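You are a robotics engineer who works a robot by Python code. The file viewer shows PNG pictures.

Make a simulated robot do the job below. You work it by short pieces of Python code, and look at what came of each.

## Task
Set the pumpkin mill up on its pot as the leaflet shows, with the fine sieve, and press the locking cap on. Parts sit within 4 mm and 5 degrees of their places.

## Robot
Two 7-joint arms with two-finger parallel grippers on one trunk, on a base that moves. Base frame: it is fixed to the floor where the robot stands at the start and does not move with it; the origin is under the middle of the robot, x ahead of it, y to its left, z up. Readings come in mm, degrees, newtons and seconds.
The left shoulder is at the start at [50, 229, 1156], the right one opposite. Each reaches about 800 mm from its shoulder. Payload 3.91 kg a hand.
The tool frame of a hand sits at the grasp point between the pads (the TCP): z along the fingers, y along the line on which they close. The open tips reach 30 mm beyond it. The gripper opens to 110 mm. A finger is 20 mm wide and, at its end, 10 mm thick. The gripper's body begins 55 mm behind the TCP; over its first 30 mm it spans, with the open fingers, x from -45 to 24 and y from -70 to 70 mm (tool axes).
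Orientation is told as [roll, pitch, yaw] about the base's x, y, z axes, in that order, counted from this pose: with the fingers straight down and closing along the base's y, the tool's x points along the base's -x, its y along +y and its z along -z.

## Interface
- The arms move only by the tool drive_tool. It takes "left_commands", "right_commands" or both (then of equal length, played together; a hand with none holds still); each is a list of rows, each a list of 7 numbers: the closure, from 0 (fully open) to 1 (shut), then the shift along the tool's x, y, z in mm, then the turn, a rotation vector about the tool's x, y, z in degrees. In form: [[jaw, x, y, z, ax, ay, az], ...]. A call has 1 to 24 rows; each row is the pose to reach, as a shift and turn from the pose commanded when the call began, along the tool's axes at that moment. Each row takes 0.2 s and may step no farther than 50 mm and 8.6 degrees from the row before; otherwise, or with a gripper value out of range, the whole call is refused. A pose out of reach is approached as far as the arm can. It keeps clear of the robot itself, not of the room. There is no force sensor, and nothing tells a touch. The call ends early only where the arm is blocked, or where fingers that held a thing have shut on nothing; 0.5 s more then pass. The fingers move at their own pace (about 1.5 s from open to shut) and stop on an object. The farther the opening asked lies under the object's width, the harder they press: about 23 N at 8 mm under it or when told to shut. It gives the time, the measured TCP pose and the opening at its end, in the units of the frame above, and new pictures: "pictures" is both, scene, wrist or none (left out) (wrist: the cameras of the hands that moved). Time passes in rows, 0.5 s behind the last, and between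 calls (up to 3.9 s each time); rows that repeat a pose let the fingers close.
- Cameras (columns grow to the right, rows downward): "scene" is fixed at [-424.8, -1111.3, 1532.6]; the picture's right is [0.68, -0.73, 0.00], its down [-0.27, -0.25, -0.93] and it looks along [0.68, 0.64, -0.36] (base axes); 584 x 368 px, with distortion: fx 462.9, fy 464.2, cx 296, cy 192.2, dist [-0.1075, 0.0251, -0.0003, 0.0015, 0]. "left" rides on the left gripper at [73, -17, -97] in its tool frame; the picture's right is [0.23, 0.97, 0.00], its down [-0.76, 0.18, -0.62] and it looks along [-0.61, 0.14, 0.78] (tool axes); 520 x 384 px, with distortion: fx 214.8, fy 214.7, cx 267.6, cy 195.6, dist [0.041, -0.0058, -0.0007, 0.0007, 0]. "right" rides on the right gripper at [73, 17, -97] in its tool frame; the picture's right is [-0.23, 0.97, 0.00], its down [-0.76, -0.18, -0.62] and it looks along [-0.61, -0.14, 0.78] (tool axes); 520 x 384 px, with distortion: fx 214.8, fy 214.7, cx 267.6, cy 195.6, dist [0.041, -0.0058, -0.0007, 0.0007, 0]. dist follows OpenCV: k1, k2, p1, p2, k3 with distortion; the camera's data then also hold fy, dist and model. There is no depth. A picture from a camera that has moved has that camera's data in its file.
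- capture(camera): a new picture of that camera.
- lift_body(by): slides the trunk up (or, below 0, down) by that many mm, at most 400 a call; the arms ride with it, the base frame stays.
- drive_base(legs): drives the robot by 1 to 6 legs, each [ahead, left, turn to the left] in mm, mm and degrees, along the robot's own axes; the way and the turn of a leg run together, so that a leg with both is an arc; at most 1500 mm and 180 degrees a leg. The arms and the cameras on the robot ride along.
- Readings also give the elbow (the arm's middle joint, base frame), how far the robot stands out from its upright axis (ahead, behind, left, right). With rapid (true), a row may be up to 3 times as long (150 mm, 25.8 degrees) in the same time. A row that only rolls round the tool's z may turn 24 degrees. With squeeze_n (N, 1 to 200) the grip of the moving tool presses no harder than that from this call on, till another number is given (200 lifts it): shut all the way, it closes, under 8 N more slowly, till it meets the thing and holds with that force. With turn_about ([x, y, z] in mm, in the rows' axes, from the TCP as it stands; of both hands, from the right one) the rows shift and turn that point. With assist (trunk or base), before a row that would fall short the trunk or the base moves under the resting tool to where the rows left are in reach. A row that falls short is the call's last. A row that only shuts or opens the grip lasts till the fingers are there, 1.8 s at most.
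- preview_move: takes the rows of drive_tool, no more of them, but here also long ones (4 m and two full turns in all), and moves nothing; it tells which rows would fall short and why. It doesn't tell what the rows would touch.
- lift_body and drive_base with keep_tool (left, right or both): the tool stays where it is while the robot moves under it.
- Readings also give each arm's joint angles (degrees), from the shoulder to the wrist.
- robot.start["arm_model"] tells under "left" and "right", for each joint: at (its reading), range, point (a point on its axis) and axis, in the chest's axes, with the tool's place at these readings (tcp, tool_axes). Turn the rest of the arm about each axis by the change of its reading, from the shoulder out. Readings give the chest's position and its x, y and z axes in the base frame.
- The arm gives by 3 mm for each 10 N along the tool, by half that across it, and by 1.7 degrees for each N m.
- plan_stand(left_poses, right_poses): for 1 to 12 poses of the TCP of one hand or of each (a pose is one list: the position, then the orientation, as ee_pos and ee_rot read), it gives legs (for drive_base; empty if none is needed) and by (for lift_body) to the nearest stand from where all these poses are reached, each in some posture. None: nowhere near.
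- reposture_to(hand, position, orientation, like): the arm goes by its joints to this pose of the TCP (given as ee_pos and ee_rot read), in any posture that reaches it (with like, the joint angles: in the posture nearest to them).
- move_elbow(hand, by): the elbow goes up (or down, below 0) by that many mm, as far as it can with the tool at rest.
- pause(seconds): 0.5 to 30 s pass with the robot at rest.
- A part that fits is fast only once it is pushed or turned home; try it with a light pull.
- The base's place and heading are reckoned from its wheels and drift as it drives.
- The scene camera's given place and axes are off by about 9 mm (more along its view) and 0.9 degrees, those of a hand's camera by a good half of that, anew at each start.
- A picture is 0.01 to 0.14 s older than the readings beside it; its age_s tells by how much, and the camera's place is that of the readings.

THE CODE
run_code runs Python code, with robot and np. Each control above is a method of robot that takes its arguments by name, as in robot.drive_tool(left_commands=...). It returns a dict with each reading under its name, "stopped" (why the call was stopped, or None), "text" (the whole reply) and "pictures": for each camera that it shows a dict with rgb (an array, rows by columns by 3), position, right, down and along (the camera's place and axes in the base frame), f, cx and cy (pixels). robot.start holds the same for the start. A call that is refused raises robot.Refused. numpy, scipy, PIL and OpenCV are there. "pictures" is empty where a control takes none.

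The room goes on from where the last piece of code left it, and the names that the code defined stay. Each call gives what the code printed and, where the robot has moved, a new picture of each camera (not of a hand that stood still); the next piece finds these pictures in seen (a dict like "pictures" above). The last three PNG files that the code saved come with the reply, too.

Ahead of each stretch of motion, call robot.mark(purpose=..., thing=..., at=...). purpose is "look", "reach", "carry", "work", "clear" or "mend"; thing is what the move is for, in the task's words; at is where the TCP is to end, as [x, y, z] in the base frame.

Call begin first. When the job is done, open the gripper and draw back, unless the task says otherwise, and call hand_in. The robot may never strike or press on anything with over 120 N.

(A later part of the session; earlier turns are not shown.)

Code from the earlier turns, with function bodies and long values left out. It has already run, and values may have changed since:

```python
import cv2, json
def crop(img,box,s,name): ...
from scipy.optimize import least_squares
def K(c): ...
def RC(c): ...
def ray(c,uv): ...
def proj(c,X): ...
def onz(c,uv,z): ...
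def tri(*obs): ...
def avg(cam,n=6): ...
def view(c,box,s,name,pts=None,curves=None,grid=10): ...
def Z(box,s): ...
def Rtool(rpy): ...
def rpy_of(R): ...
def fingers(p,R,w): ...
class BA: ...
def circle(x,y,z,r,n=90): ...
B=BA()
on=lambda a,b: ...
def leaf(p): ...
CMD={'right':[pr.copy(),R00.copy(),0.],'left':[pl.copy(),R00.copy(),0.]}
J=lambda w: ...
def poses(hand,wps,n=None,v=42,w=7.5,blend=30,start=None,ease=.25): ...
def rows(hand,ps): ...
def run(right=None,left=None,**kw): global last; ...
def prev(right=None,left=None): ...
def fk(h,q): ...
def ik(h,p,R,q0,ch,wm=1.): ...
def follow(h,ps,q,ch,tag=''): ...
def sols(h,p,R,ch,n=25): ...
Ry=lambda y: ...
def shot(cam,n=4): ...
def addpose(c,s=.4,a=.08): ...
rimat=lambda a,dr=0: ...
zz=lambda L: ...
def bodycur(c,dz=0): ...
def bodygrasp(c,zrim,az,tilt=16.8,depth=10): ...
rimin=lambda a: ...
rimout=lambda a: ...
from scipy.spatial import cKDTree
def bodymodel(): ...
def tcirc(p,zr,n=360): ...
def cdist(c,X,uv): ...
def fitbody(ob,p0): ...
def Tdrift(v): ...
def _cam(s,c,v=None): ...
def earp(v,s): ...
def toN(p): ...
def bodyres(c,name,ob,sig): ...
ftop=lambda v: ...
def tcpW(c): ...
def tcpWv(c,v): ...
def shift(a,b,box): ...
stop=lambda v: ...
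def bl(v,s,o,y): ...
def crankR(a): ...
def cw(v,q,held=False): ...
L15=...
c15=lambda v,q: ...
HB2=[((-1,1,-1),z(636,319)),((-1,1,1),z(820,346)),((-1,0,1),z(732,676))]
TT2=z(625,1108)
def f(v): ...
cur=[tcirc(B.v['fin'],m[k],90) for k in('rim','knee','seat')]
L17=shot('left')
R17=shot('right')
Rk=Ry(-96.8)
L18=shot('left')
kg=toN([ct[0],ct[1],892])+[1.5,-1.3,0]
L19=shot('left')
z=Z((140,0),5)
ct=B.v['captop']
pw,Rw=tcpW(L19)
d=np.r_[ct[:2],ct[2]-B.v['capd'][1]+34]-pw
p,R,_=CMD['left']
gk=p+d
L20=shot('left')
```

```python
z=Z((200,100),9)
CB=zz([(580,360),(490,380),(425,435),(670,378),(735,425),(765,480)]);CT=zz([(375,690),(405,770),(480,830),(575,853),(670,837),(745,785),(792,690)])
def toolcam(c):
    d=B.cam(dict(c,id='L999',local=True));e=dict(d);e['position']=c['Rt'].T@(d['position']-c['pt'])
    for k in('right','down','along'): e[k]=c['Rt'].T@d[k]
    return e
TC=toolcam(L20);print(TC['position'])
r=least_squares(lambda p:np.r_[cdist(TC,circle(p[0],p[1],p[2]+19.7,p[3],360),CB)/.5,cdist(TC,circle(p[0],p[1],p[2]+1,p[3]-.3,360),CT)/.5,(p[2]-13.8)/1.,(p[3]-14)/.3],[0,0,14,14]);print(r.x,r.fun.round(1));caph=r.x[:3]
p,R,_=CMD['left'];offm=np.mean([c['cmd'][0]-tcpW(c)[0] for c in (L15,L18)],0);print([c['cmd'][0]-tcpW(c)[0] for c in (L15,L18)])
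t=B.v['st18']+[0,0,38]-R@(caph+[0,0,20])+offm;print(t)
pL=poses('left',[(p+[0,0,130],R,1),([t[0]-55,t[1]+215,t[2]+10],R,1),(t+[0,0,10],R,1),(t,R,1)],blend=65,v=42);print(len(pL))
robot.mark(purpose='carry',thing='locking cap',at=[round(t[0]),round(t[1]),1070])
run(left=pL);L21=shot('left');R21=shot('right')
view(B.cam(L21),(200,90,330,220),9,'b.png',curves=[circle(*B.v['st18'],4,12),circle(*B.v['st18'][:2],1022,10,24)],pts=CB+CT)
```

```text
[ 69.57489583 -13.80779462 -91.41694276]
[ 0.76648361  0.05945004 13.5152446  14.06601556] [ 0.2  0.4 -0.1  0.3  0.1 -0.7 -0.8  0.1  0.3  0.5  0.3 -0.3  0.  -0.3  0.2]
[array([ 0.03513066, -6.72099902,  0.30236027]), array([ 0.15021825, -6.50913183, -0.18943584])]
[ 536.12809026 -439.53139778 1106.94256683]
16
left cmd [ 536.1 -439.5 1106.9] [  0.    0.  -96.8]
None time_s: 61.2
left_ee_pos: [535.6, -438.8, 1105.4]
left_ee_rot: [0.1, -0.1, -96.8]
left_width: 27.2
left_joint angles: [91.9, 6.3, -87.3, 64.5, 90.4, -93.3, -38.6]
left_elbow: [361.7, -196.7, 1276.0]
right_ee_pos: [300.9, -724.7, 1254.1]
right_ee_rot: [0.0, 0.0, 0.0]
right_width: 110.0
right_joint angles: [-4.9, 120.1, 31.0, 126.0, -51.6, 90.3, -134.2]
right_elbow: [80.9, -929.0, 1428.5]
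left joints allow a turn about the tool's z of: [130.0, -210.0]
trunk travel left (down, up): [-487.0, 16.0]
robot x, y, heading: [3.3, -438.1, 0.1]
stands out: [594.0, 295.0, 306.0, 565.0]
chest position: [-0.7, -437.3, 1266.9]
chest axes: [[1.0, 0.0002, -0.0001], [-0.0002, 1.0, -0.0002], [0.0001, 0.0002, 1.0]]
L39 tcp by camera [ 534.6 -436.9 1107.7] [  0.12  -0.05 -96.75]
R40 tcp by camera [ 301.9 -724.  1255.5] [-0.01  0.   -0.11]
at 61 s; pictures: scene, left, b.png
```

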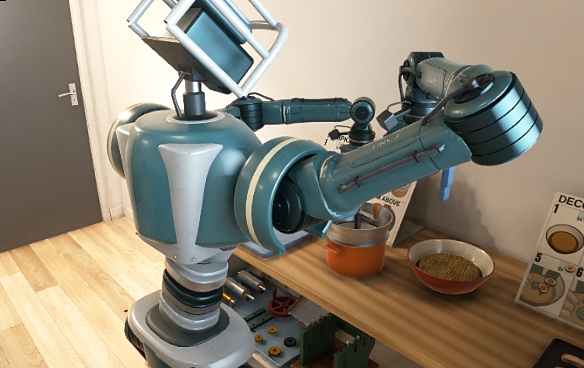

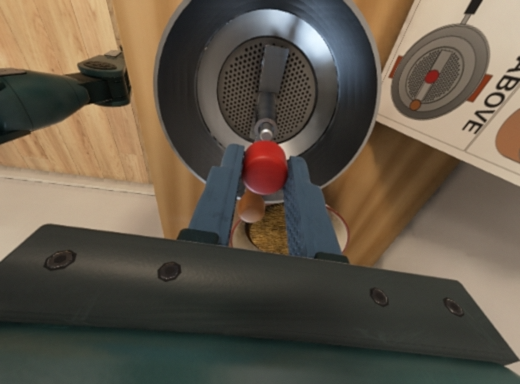

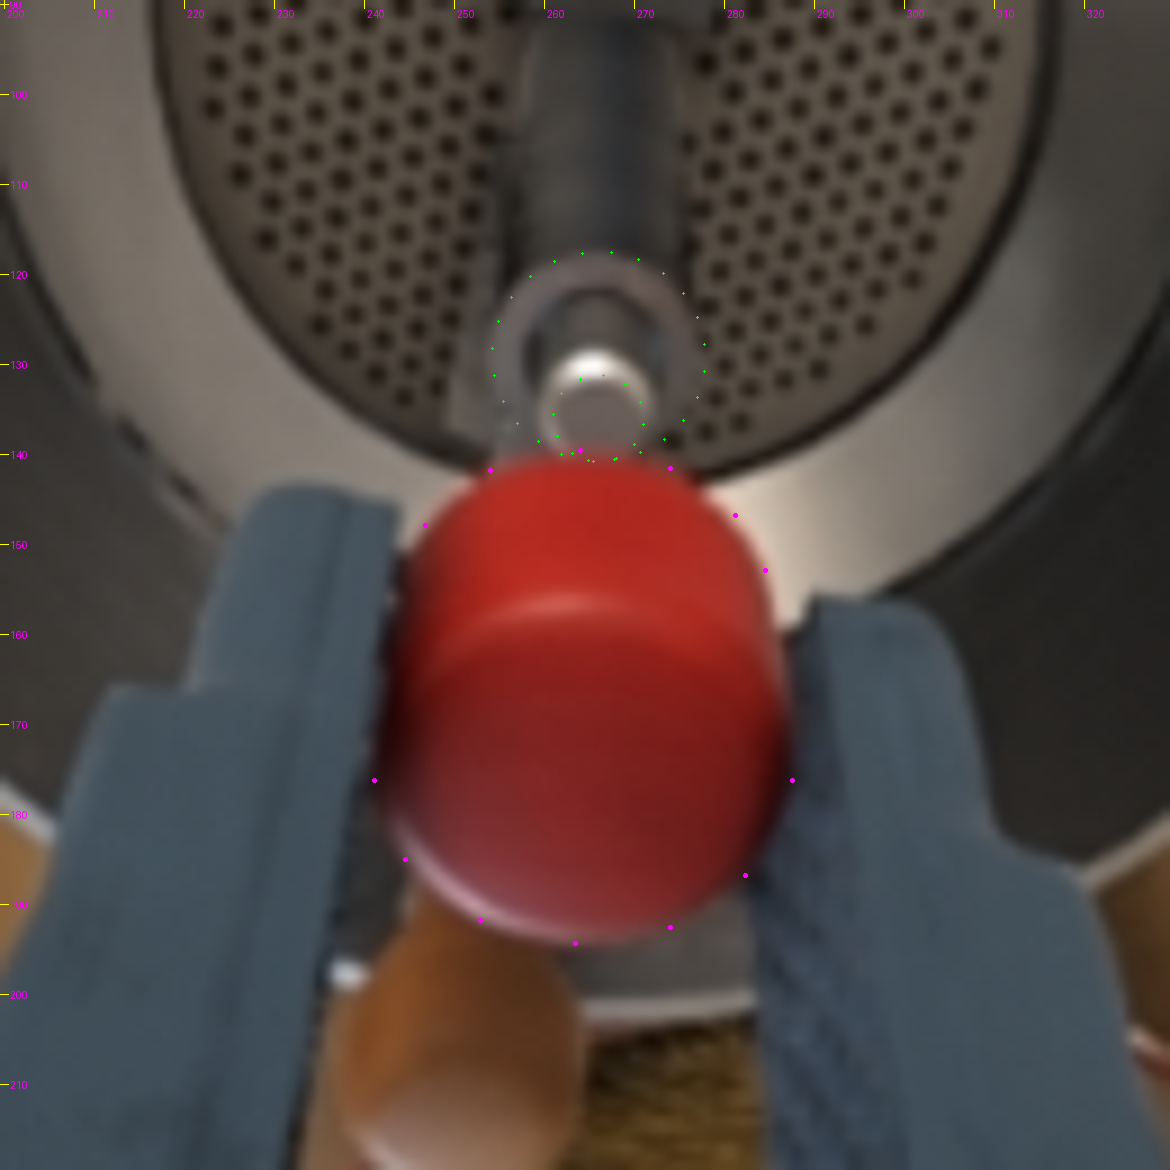

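```python
z=Z((200,90),9);s=onz(TC,z(597,421),72.0);print(s,caph)
p,R,_=CMD['left'];d=R@np.r_[(s-caph)[:2],0];print(d)
if np.linalg.norm(d)<2.5:
    q=p+d
    run(left=poses('left',[([q[0],q[1],1074],R,1)],v=16)+[[np.r_[q[:2],h],R,1.] for h in(1070,1066,1062,1059,1057)]);L22=shot('left');R22=shot('right')
    view(B.cam(L22),(140,0,400,250),5,'a.png',curves=cur,pts=CB+CT)
    view(B.cam(R22),(400,150,520,260),8,'b.png',curves=[circle(*B.v['st18'][:2],1022,14,24)])
```

```text
[ 0.35658967  0.87683296 72.        ] [ 0.76648361  0.05945004 13.5152446 ]
[ 0.76309998 -0.50379193  0.        ]
left cmd [ 536.9 -440.  1057. ] [  0.    0.  -96.8]
None time_s: 63.5
left_ee_pos: [535.3, -437.7, 1055.9]
left_ee_rot: [0.1, -0.1, -96.8]
left_width: 27.2
left_joint angles: [87.9, 6.3, -90.6, 64.3, 88.5, -88.2, -38.7]
left_elbow: [358.3, -195.9, 1257.0]
right_ee_pos: [300.8, -725.0, 1254.0]
right_ee_rot: [0.0, 0.0, 0.0]
right_width: 110.0
right_joint angles: [-4.9, 120.1, 30.9, 126.0, -51.6, 90.2, -134.1]
right_elbow: [80.9, -929.0, 1428.5]
left joints allow a turn about the tool's z of: [130.0, -210.0]
trunk travel left (down, up): [-487.0, 16.0]
robot x, y, heading: [3.3, -438.2, 0.1]
stands out: [594.0, 295.0, 304.0, 566.0]
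chest position: [-0.8, -437.5, 1267.2]
chest axes: [[1.0, 0.0001, 0.0], [-0.0001, 1.0, 0.0], [0.0, 0.0, 1.0]]
L41 tcp by camera [ 534.9 -437.3 1057.9] [  0.03  -0.01 -96.76]
R42 tcp by camera [ 301.8 -724.2 1255.4] [ 0.03  0.   -0.12]
at 64 s; pictures: scene, left, a.png, b.png
```

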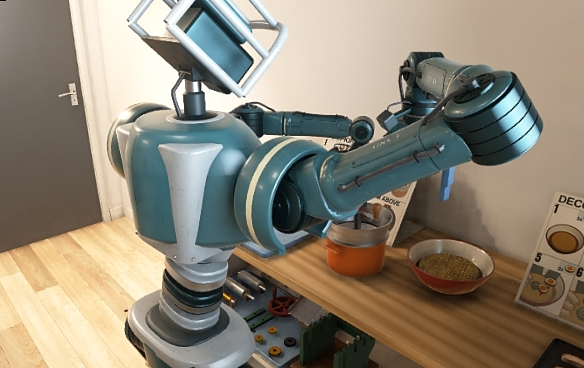

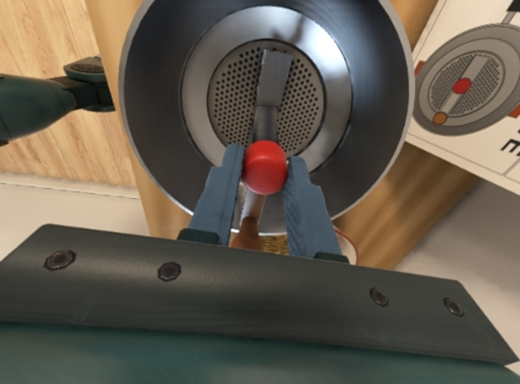

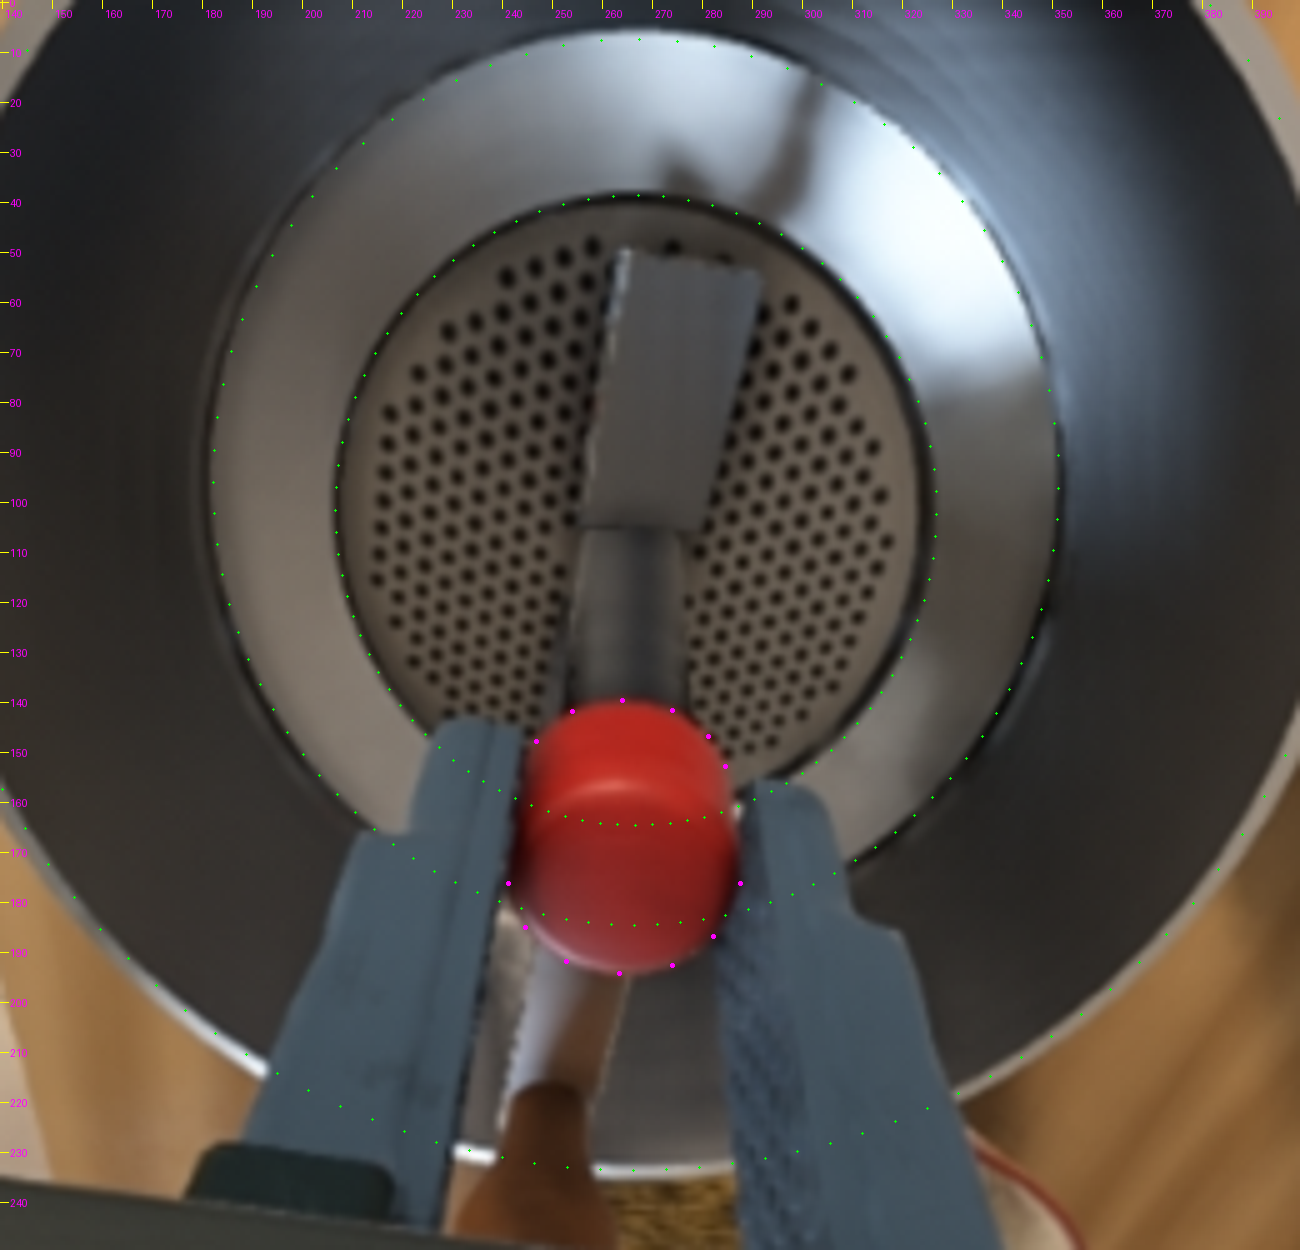

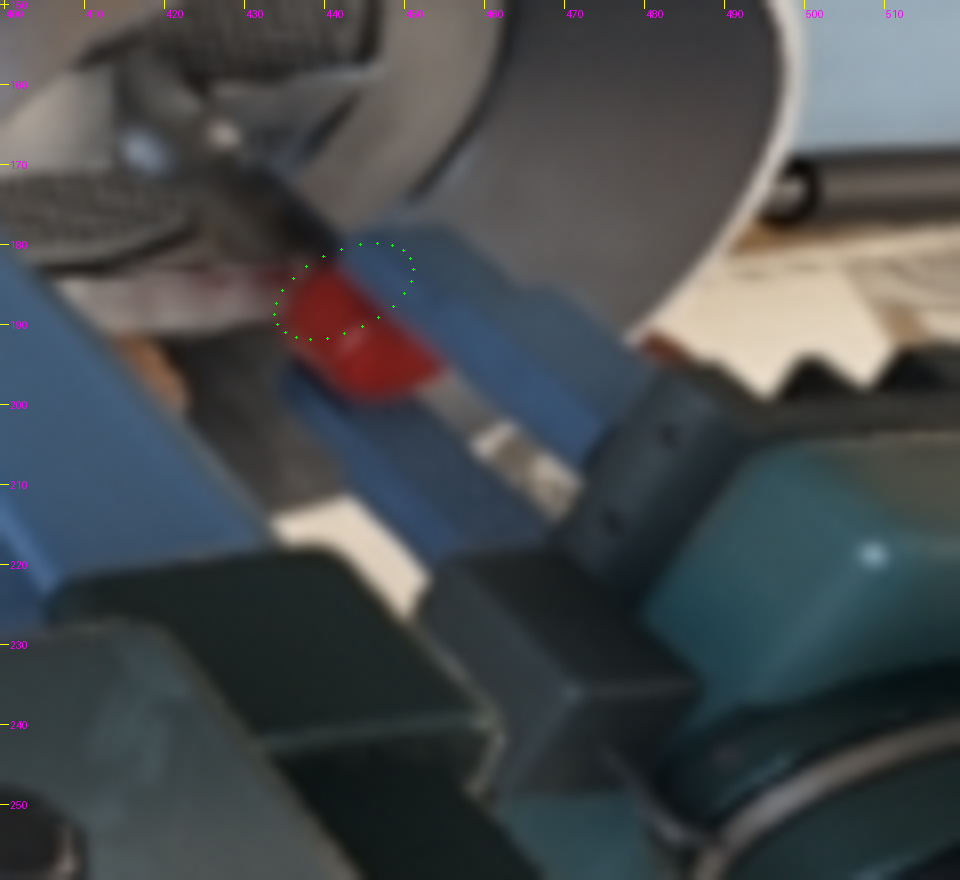

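```python
p,R,_=CMD['left']
robot.mark(purpose='work',thing='locking cap',at=[round(p[0]),round(p[1]),1054])
run(left=[[np.r_[p[:2],h],R,1.] for h in(1054.5,1052,1049.5,1047,1044.5,1044.5)]);L23=shot('left');R23=shot('right')
view(B.cam(L23),(140,0,400,250),5,'a.png',curves=cur,pts=CB+CT)
view(B.cam(R23),(400,150,520,260),8,'b.png',curves=[circle(*B.v['st18'][:2],1022,14,24)])
def holes(c,zt):
    g=cv2.cvtColor(c['rgb'],cv2.COLOR_RGB2GRAY).astype(np.float32);g=cv2.resize(g,None,fx=4,fy=4,interpolation=cv2.INTER_CUBIC)
    d=cv2.GaussianBlur(g,(0,0),4)/cv2.GaussianBlur(g,(0,0),10);mn=cv2.erode(d,np.ones((13,13)));ys,xs=np.where((d==mn)&(d<.88))
    uv=np.c_[xs,ys]/4-.375;P=np.array([onz(TC,u,zt) for u in uv]);k=(np.hypot(P[:,0],P[:,1])<52)&(abs(P[:,1])>17);return uv[k],P[k]
def sievemove(a,b,zt,g0):
    ua,Pa=holes(a,zt);ub,Pb=holes(b,zt+g0);T=cKDTree(ub);best=None
    for dz in g0+np.arange(-12,12.1,2):
        r=least_squares(lambda t:(proj(TC,Pa+t)-ub[T.query(proj(TC,Pa+t))[1]]).ravel(),[0,0,dz],loss='cauchy',f_scale=.4)
        if best is None or r.cost<best.cost: best=r
    return best.x.round(2),len(ua),round(float(np.median(abs(best.fun))),2)
print('21->22',sievemove(L22,L21,128,50));print('22->23',sievemove(L22,L23,128,-3))
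```

```text
left cmd [ 536.9 -440.  1044.5] [  0.    0.  -96.8]
None time_s: 64.8
left_ee_pos: [536.2, -439.5, 1052.5]
left_ee_rot: [0.2, -0.1, -96.7]
left_width: 27.2
left_joint angles: [87.4, 6.0, -90.7, 63.7, 88.1, -87.9, -39.0]
left_elbow: [360.5, -196.6, 1252.5]
right_ee_pos: [298.5, -725.2, 1254.2]
right_ee_rot: [0.0, -0.1, 0.0]
right_width: 110.0
right_joint angles: [-5.0, 120.1, 30.9, 126.1, -51.7, 90.2, -134.1]
right_elbow: [80.4, -928.4, 1430.3]
left joints allow a turn about the tool's z of: [130.0, -210.0]
trunk travel left (down, up): [-487.0, 16.0]
robot x, y, heading: [3.3, -438.2, 0.1]
stands out: [594.0, 295.0, 303.0, 566.0]
chest position: [-1.9, -436.0, 1267.8]
chest axes: [[1.0, 0.0002, 0.0016], [-0.0002, 1.0, -0.0001], [-0.0016, 0.0001, 1.0]]
L43 tcp by camera [ 536.4 -438.3 1053.7] [  0.16   0.04 -96.73]
R44 tcp by camera [ 300.1 -723.7 1255. ] [ 0.01 -0.14 -0.17]
21->22 (array([-0.31,  0.51, 49.67]), 211, 0.12)
22->23 (array([ 0.28, -0.46, -3.54]), 211, 0.08)
at 65 s; pictures: scene, left, a.png, b.png
```

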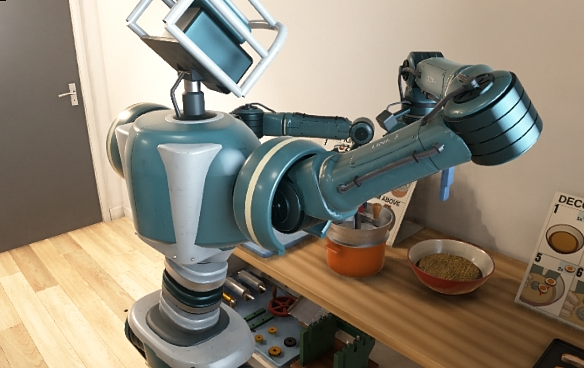

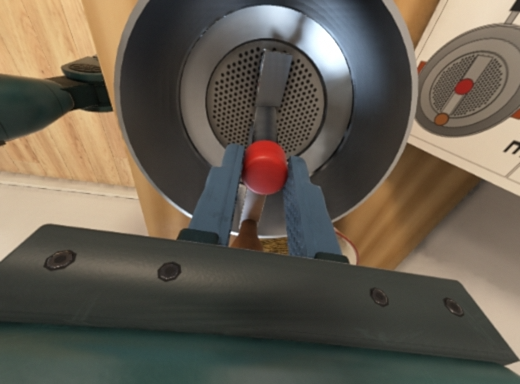

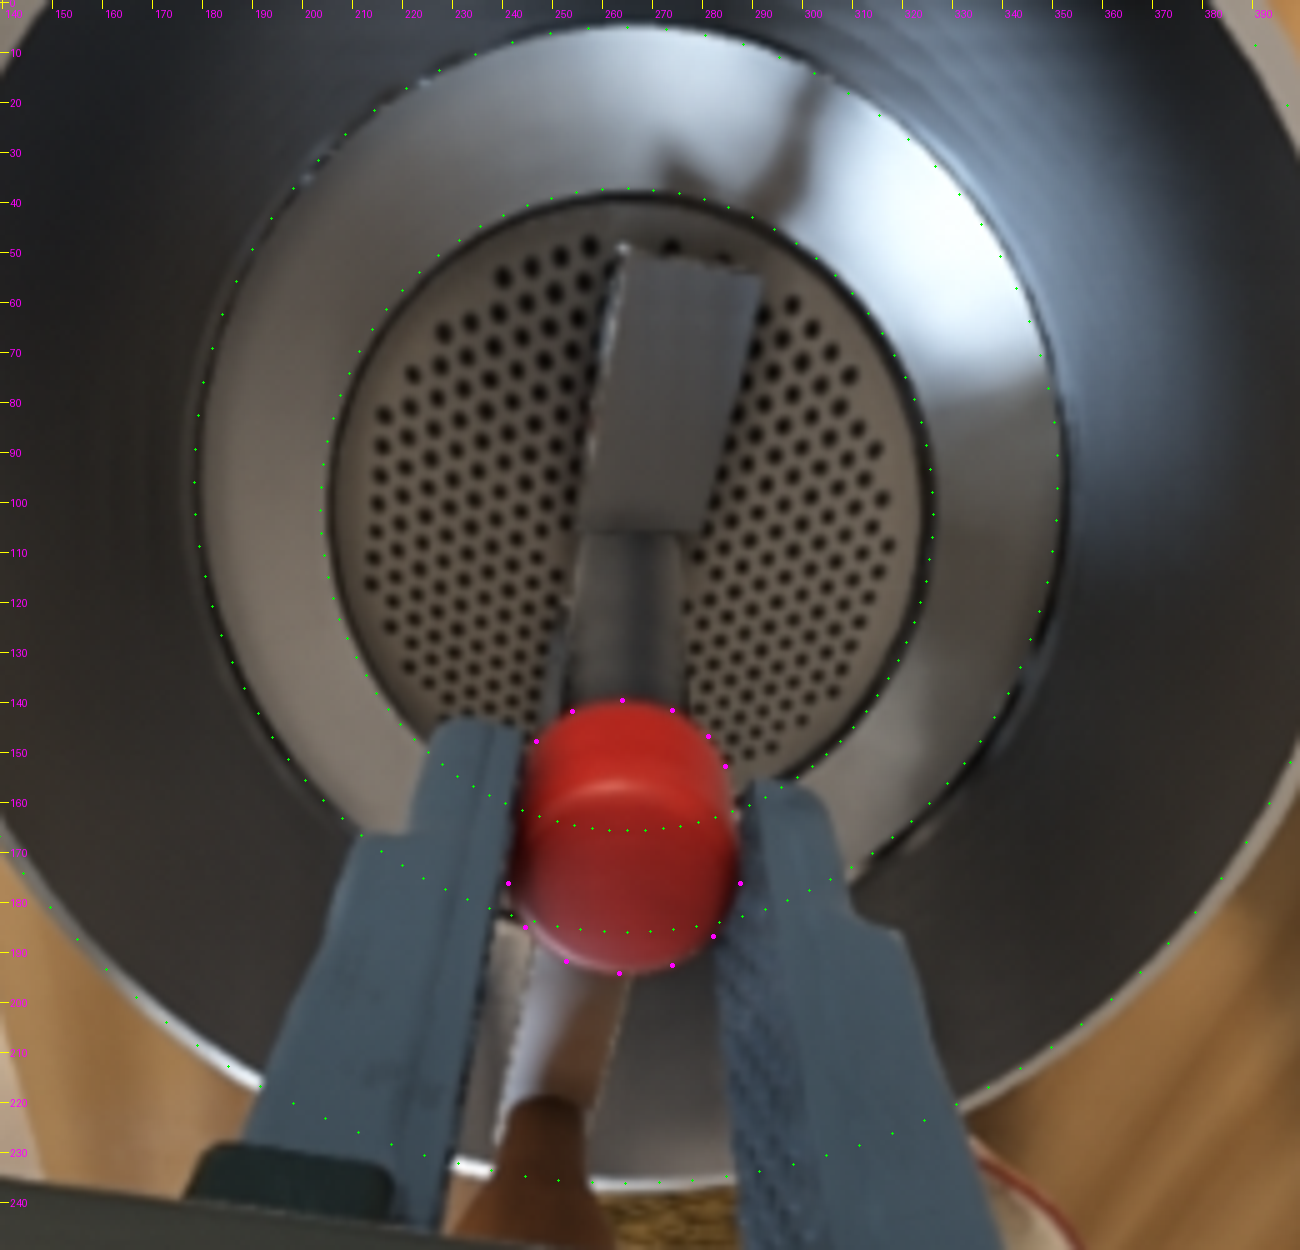

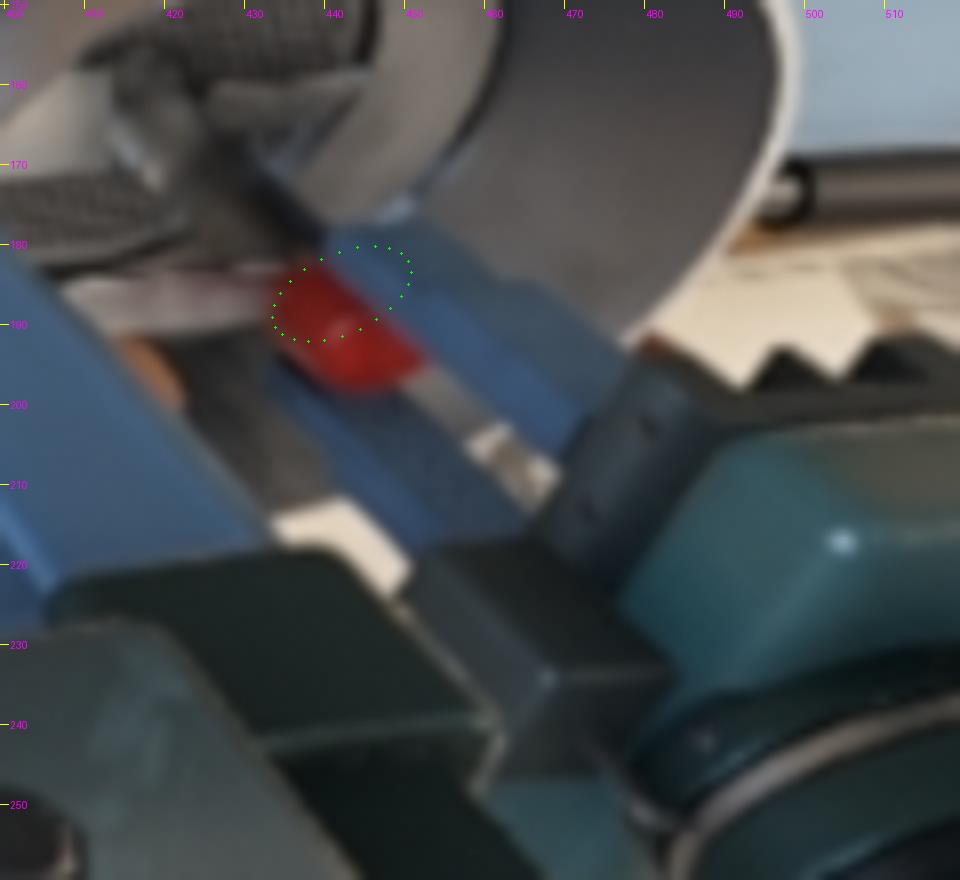

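```python
p,R,_=CMD['left']
robot.mark(purpose='work',thing='locking cap',at=[round(p[0]),round(p[1]),1058])
run(left=[[np.r_[p[:2],h],R,1.] for h in(1049,1053.5,1056,1058)]);L24=shot('left');R24=shot('right')
print('23->24',sievemove(L23,L24,124.5,0))
view(B.cam(L24),(140,0,400,250),5,'a.png',curves=cur,pts=CB+CT)
```

```text
left cmd [ 536.9 -440.  1058. ] [  0.    0.  -96.8]
None time_s: 66.1
left_ee_pos: [536.6, -439.0, 1056.6]
left_ee_rot: [0.0, 0.0, -96.8]
left_width: 27.2
left_joint angles: [87.7, 6.2, -90.3, 64.2, 88.1, -88.4, -38.8]
left_elbow: [363.2, -195.1, 1257.3]
right_ee_pos: [301.1, -725.0, 1252.3]
right_ee_rot: [0.0, 0.0, 0.0]
right_width: 110.0
right_joint angles: [-4.9, 120.1, 31.0, 126.0, -51.6, 90.3, -134.2]
right_elbow: [80.4, -928.4, 1430.3]
left joints allow a turn about the tool's z of: [130.0, -210.0]
trunk travel left (down, up): [-487.0, 16.0]
robot x, y, heading: [3.3, -438.2, 0.1]
stands out: [595.0, 295.0, 304.0, 566.0]
chest position: [0.8, -437.6, 1266.9]
chest axes: [[1.0, 0.0001, -0.0004], [-0.0001, 1.0, 0.0], [0.0004, 0.0, 1.0]]
L45 tcp by camera [ 535.4 -438.3 1055.9] [ -0.08   0.06 -96.78]
R46 tcp by camera [ 300.9 -725.5 1254.4] [ 0.05  0.08 -0.11]
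23->24 (array([0.06, 0.02, 0.01]), 209, 0.06)
at 66 s; pictures: scene, a.png
```

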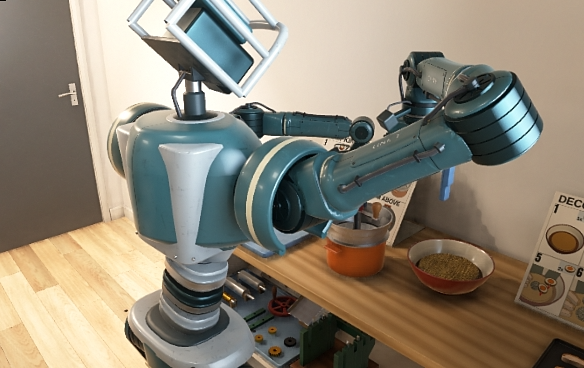

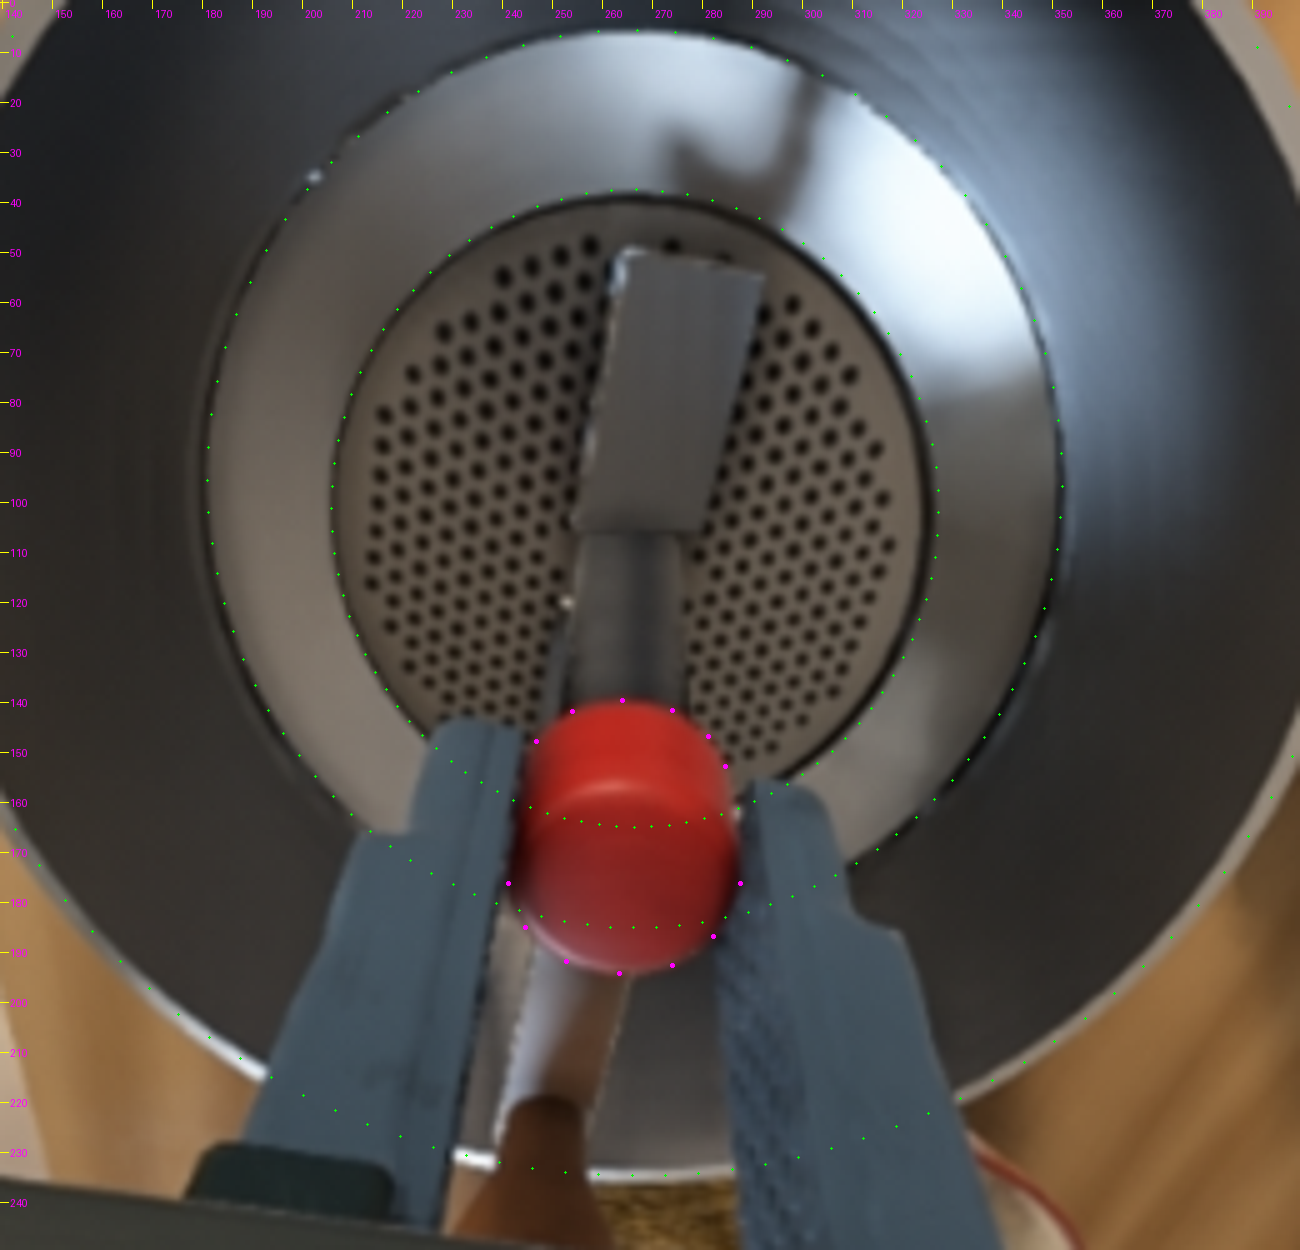

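```python
p,R,_=CMD['left']
robot.mark(purpose='work',thing='locking cap',at=[round(p[0]),round(p[1]),1054])
run(left=[[np.r_[p[:2],h],R,1.] for h in(1055.5,1053)])
p,R,_=CMD['left'];e=p+[-55,60,125]
robot.mark(purpose='clear',thing='locking cap',at=e.round().tolist())
run(left=[[p,R,J(50)]]+poses('left',[(p+[0,0,75],R,J(70)),(e,R,0.)],start=[p,R,J(50)],v=32))
L25=shot('left');R25=shot('right');S25=shot('scene')
m=bodymodel();cur=[tcirc(B.v['fin'],m[k],90) for k in('rim','knee','seat')]+[circle(*B.v['sv'][:2],1041,13,24)]
view(B.cam(L25),(200,40,450,270),5.5,'a.png',curves=cur)
view(B.cam(R25),(350,80,520,240),6,'b.png',curves=cur+[np.array([earp(B.v,1),earp(B.v,-1)])])
view(B.cam(S25),(300,185,410,290),8,'c.png',curves=[tcirc(B.v['fin'],m[k],90) for k in('rim','flange')])
```

```text
left cmd [ 536.9 -440.  1053. ] [  0.    0.  -96.8]
None time_s: 67.0
left_ee_pos: [535.6, -437.1, 1052.9]
left_ee_rot: [0.1, -0.1, -96.8]
left_width: 27.2
left_joint angles: [87.3, 6.2, -90.4, 64.2, 87.9, -88.1, -38.7]
left_elbow: [359.0, -194.2, 1253.1]
right_ee_pos: [300.8, -724.9, 1252.2]
right_ee_rot: [0.0, 0.0, 0.0]
right_width: 110.0
right_joint angles: [-4.9, 120.1, 30.9, 126.0, -51.6, 90.2, -134.1]
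right_elbow: [80.4, -928.4, 1430.3]
left joints allow a turn about the tool's z of: [130.0, -210.0]
trunk travel left (down, up): [-487.0, 16.0]
robot x, y, heading: [3.3, -438.2, 0.1]
stands out: [595.0, 295.0, 304.0, 566.0]
chest position: [0.5, -437.5, 1267.0]
chest axes: [[1.0, 0.0001, -0.0001], [-0.0001, 1.0, 0.0], [0.0001, 0.0, 1.0]]
left cmd [ 481.9 -380.  1178. ] [  0.    0.  -96.8]
None time_s: 69.6
left_ee_pos: [480.3, -378.2, 1178.3]
left_ee_rot: [-0.1, 0.0, -96.6]
left_width: 110.0
left_joint angles: [97.7, 20.7, -82.6, 85.8, 96.7, -100.5, -30.6]
left_elbow: [345.3, -115.3, 1312.3]
right_ee_pos: [300.7, -724.9, 1252.1]
right_ee_rot: [0.0, 0.0, 0.0]
right_width: 110.0
right_joint angles: [-5.0, 120.0, 30.8, 126.2, -51.8, 90.1, -134.1]
right_elbow: [80.4, -928.4, 1430.3]
left joints allow a turn about the tool's z of: [140.0, -200.0]
trunk travel left (down, up): [-487.0, 16.0]
robot x, y, heading: [3.3, -438.2, 0.1]
stands out: [552.0, 295.0, 383.0, 566.0]
chest position: [0.3, -436.0, 1268.5]
chest axes: [[1.0, 0.0001, 0.0001], [-0.0001, 1.0, 0.0], [-0.0001, 0.0, 1.0]]
L47 tcp by camera [ 481.1 -379.2 1178.8] [ -0.13  -0.06 -96.78]
R48 tcp by camera [ 300.6 -725.4 1254.2] [ 0.08  0.06 -0.11]
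at 70 s; pictures: scene, left, a.png, b.png, c.png
```

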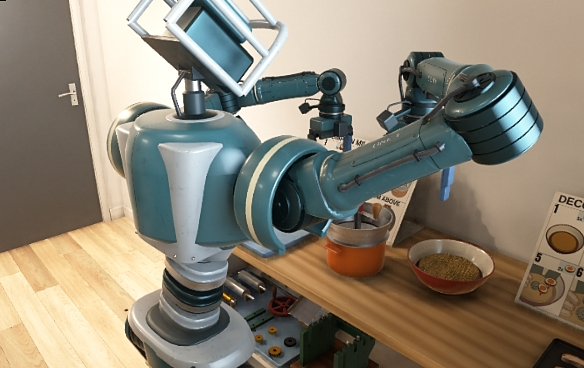

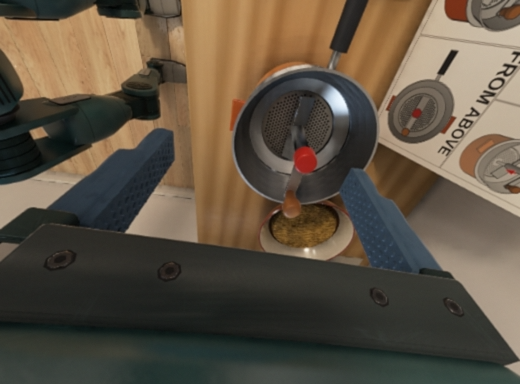

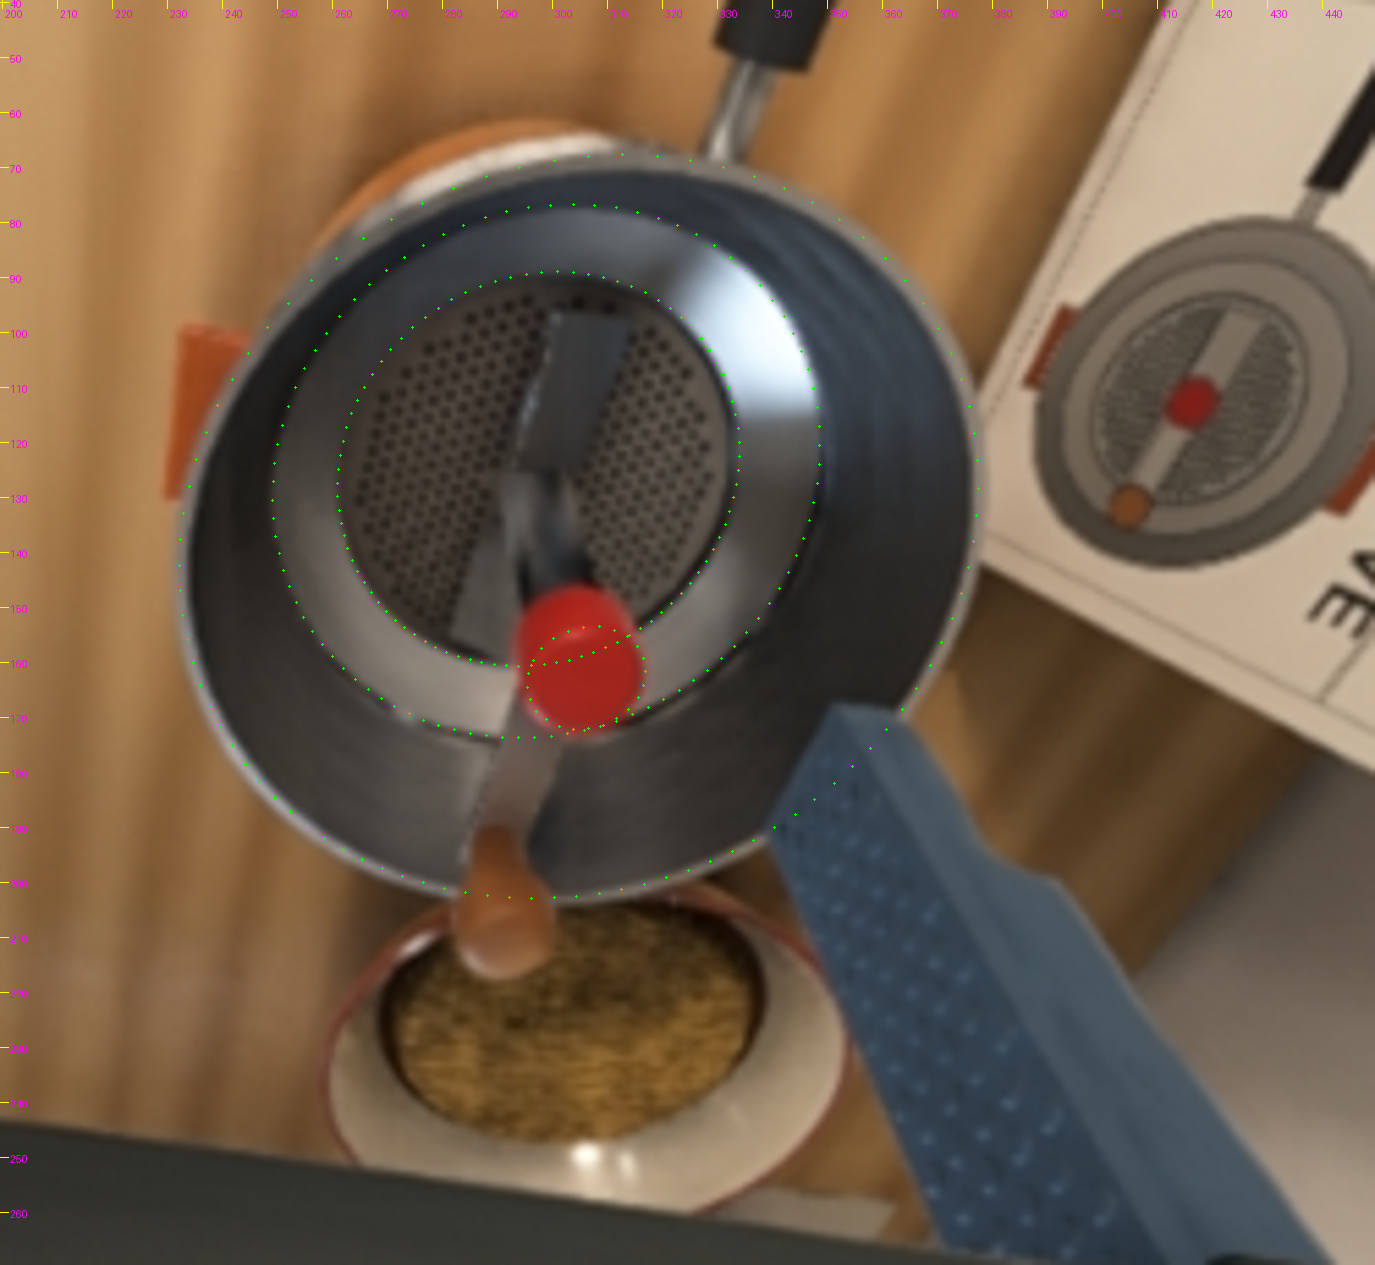

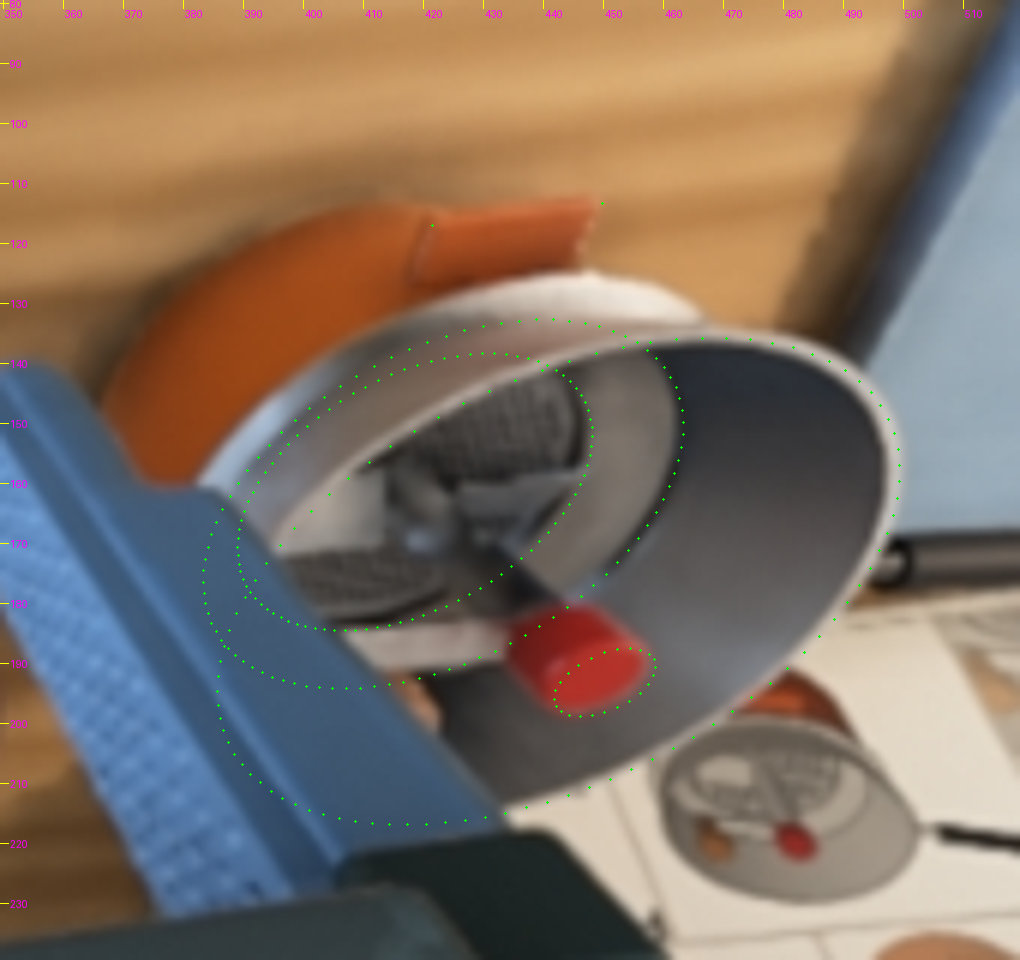

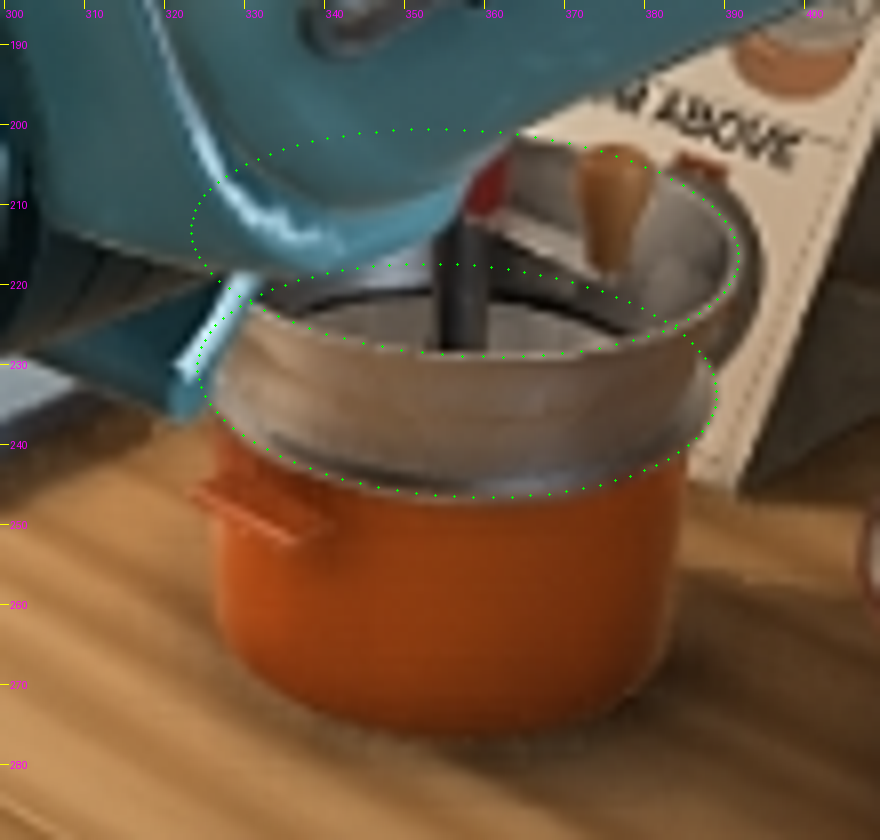

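```python
c=B.cam(L25);z=Z((200,40),5.5);az=lambda d:round(float(np.degrees(np.arctan2(d[1],d[0]))),1)
cap=onz(c,z(583,684),1041);print('cap',cap.round(1),'body',B.v['fin'].round(1),'pot',B.v['pot'].round(1))
print('handle',az(onz(c,z(762,55),997)-B.v['fin'][:3]),'knob',az(onz(c,z(497,852),1021)-cap))
a,b=onz(c,z(180,326),934),onz(c,z(163,498),934);print('ear edge',az(a-b),'ear',az((a+b)/2-B.v['pot'][:3]),a.round(1),earp(B.v,1).round(1))
```

```text
cap [ 536.5 -432.8 1041. ] body [ 537.  -431.4 1006.1   -0.1    0. ] pot [ 535.9 -432.   951.2   80.8]
handle 82.8 knob -95.4
ear edge 84.4 ear 174.4 [ 433.7 -397.9  934. ] [ 435.3 -396.2  933.6]
at 70 s; pictures: none, as the robot has not moved
```

Request:
hand_in()

```text
Handed in.
```

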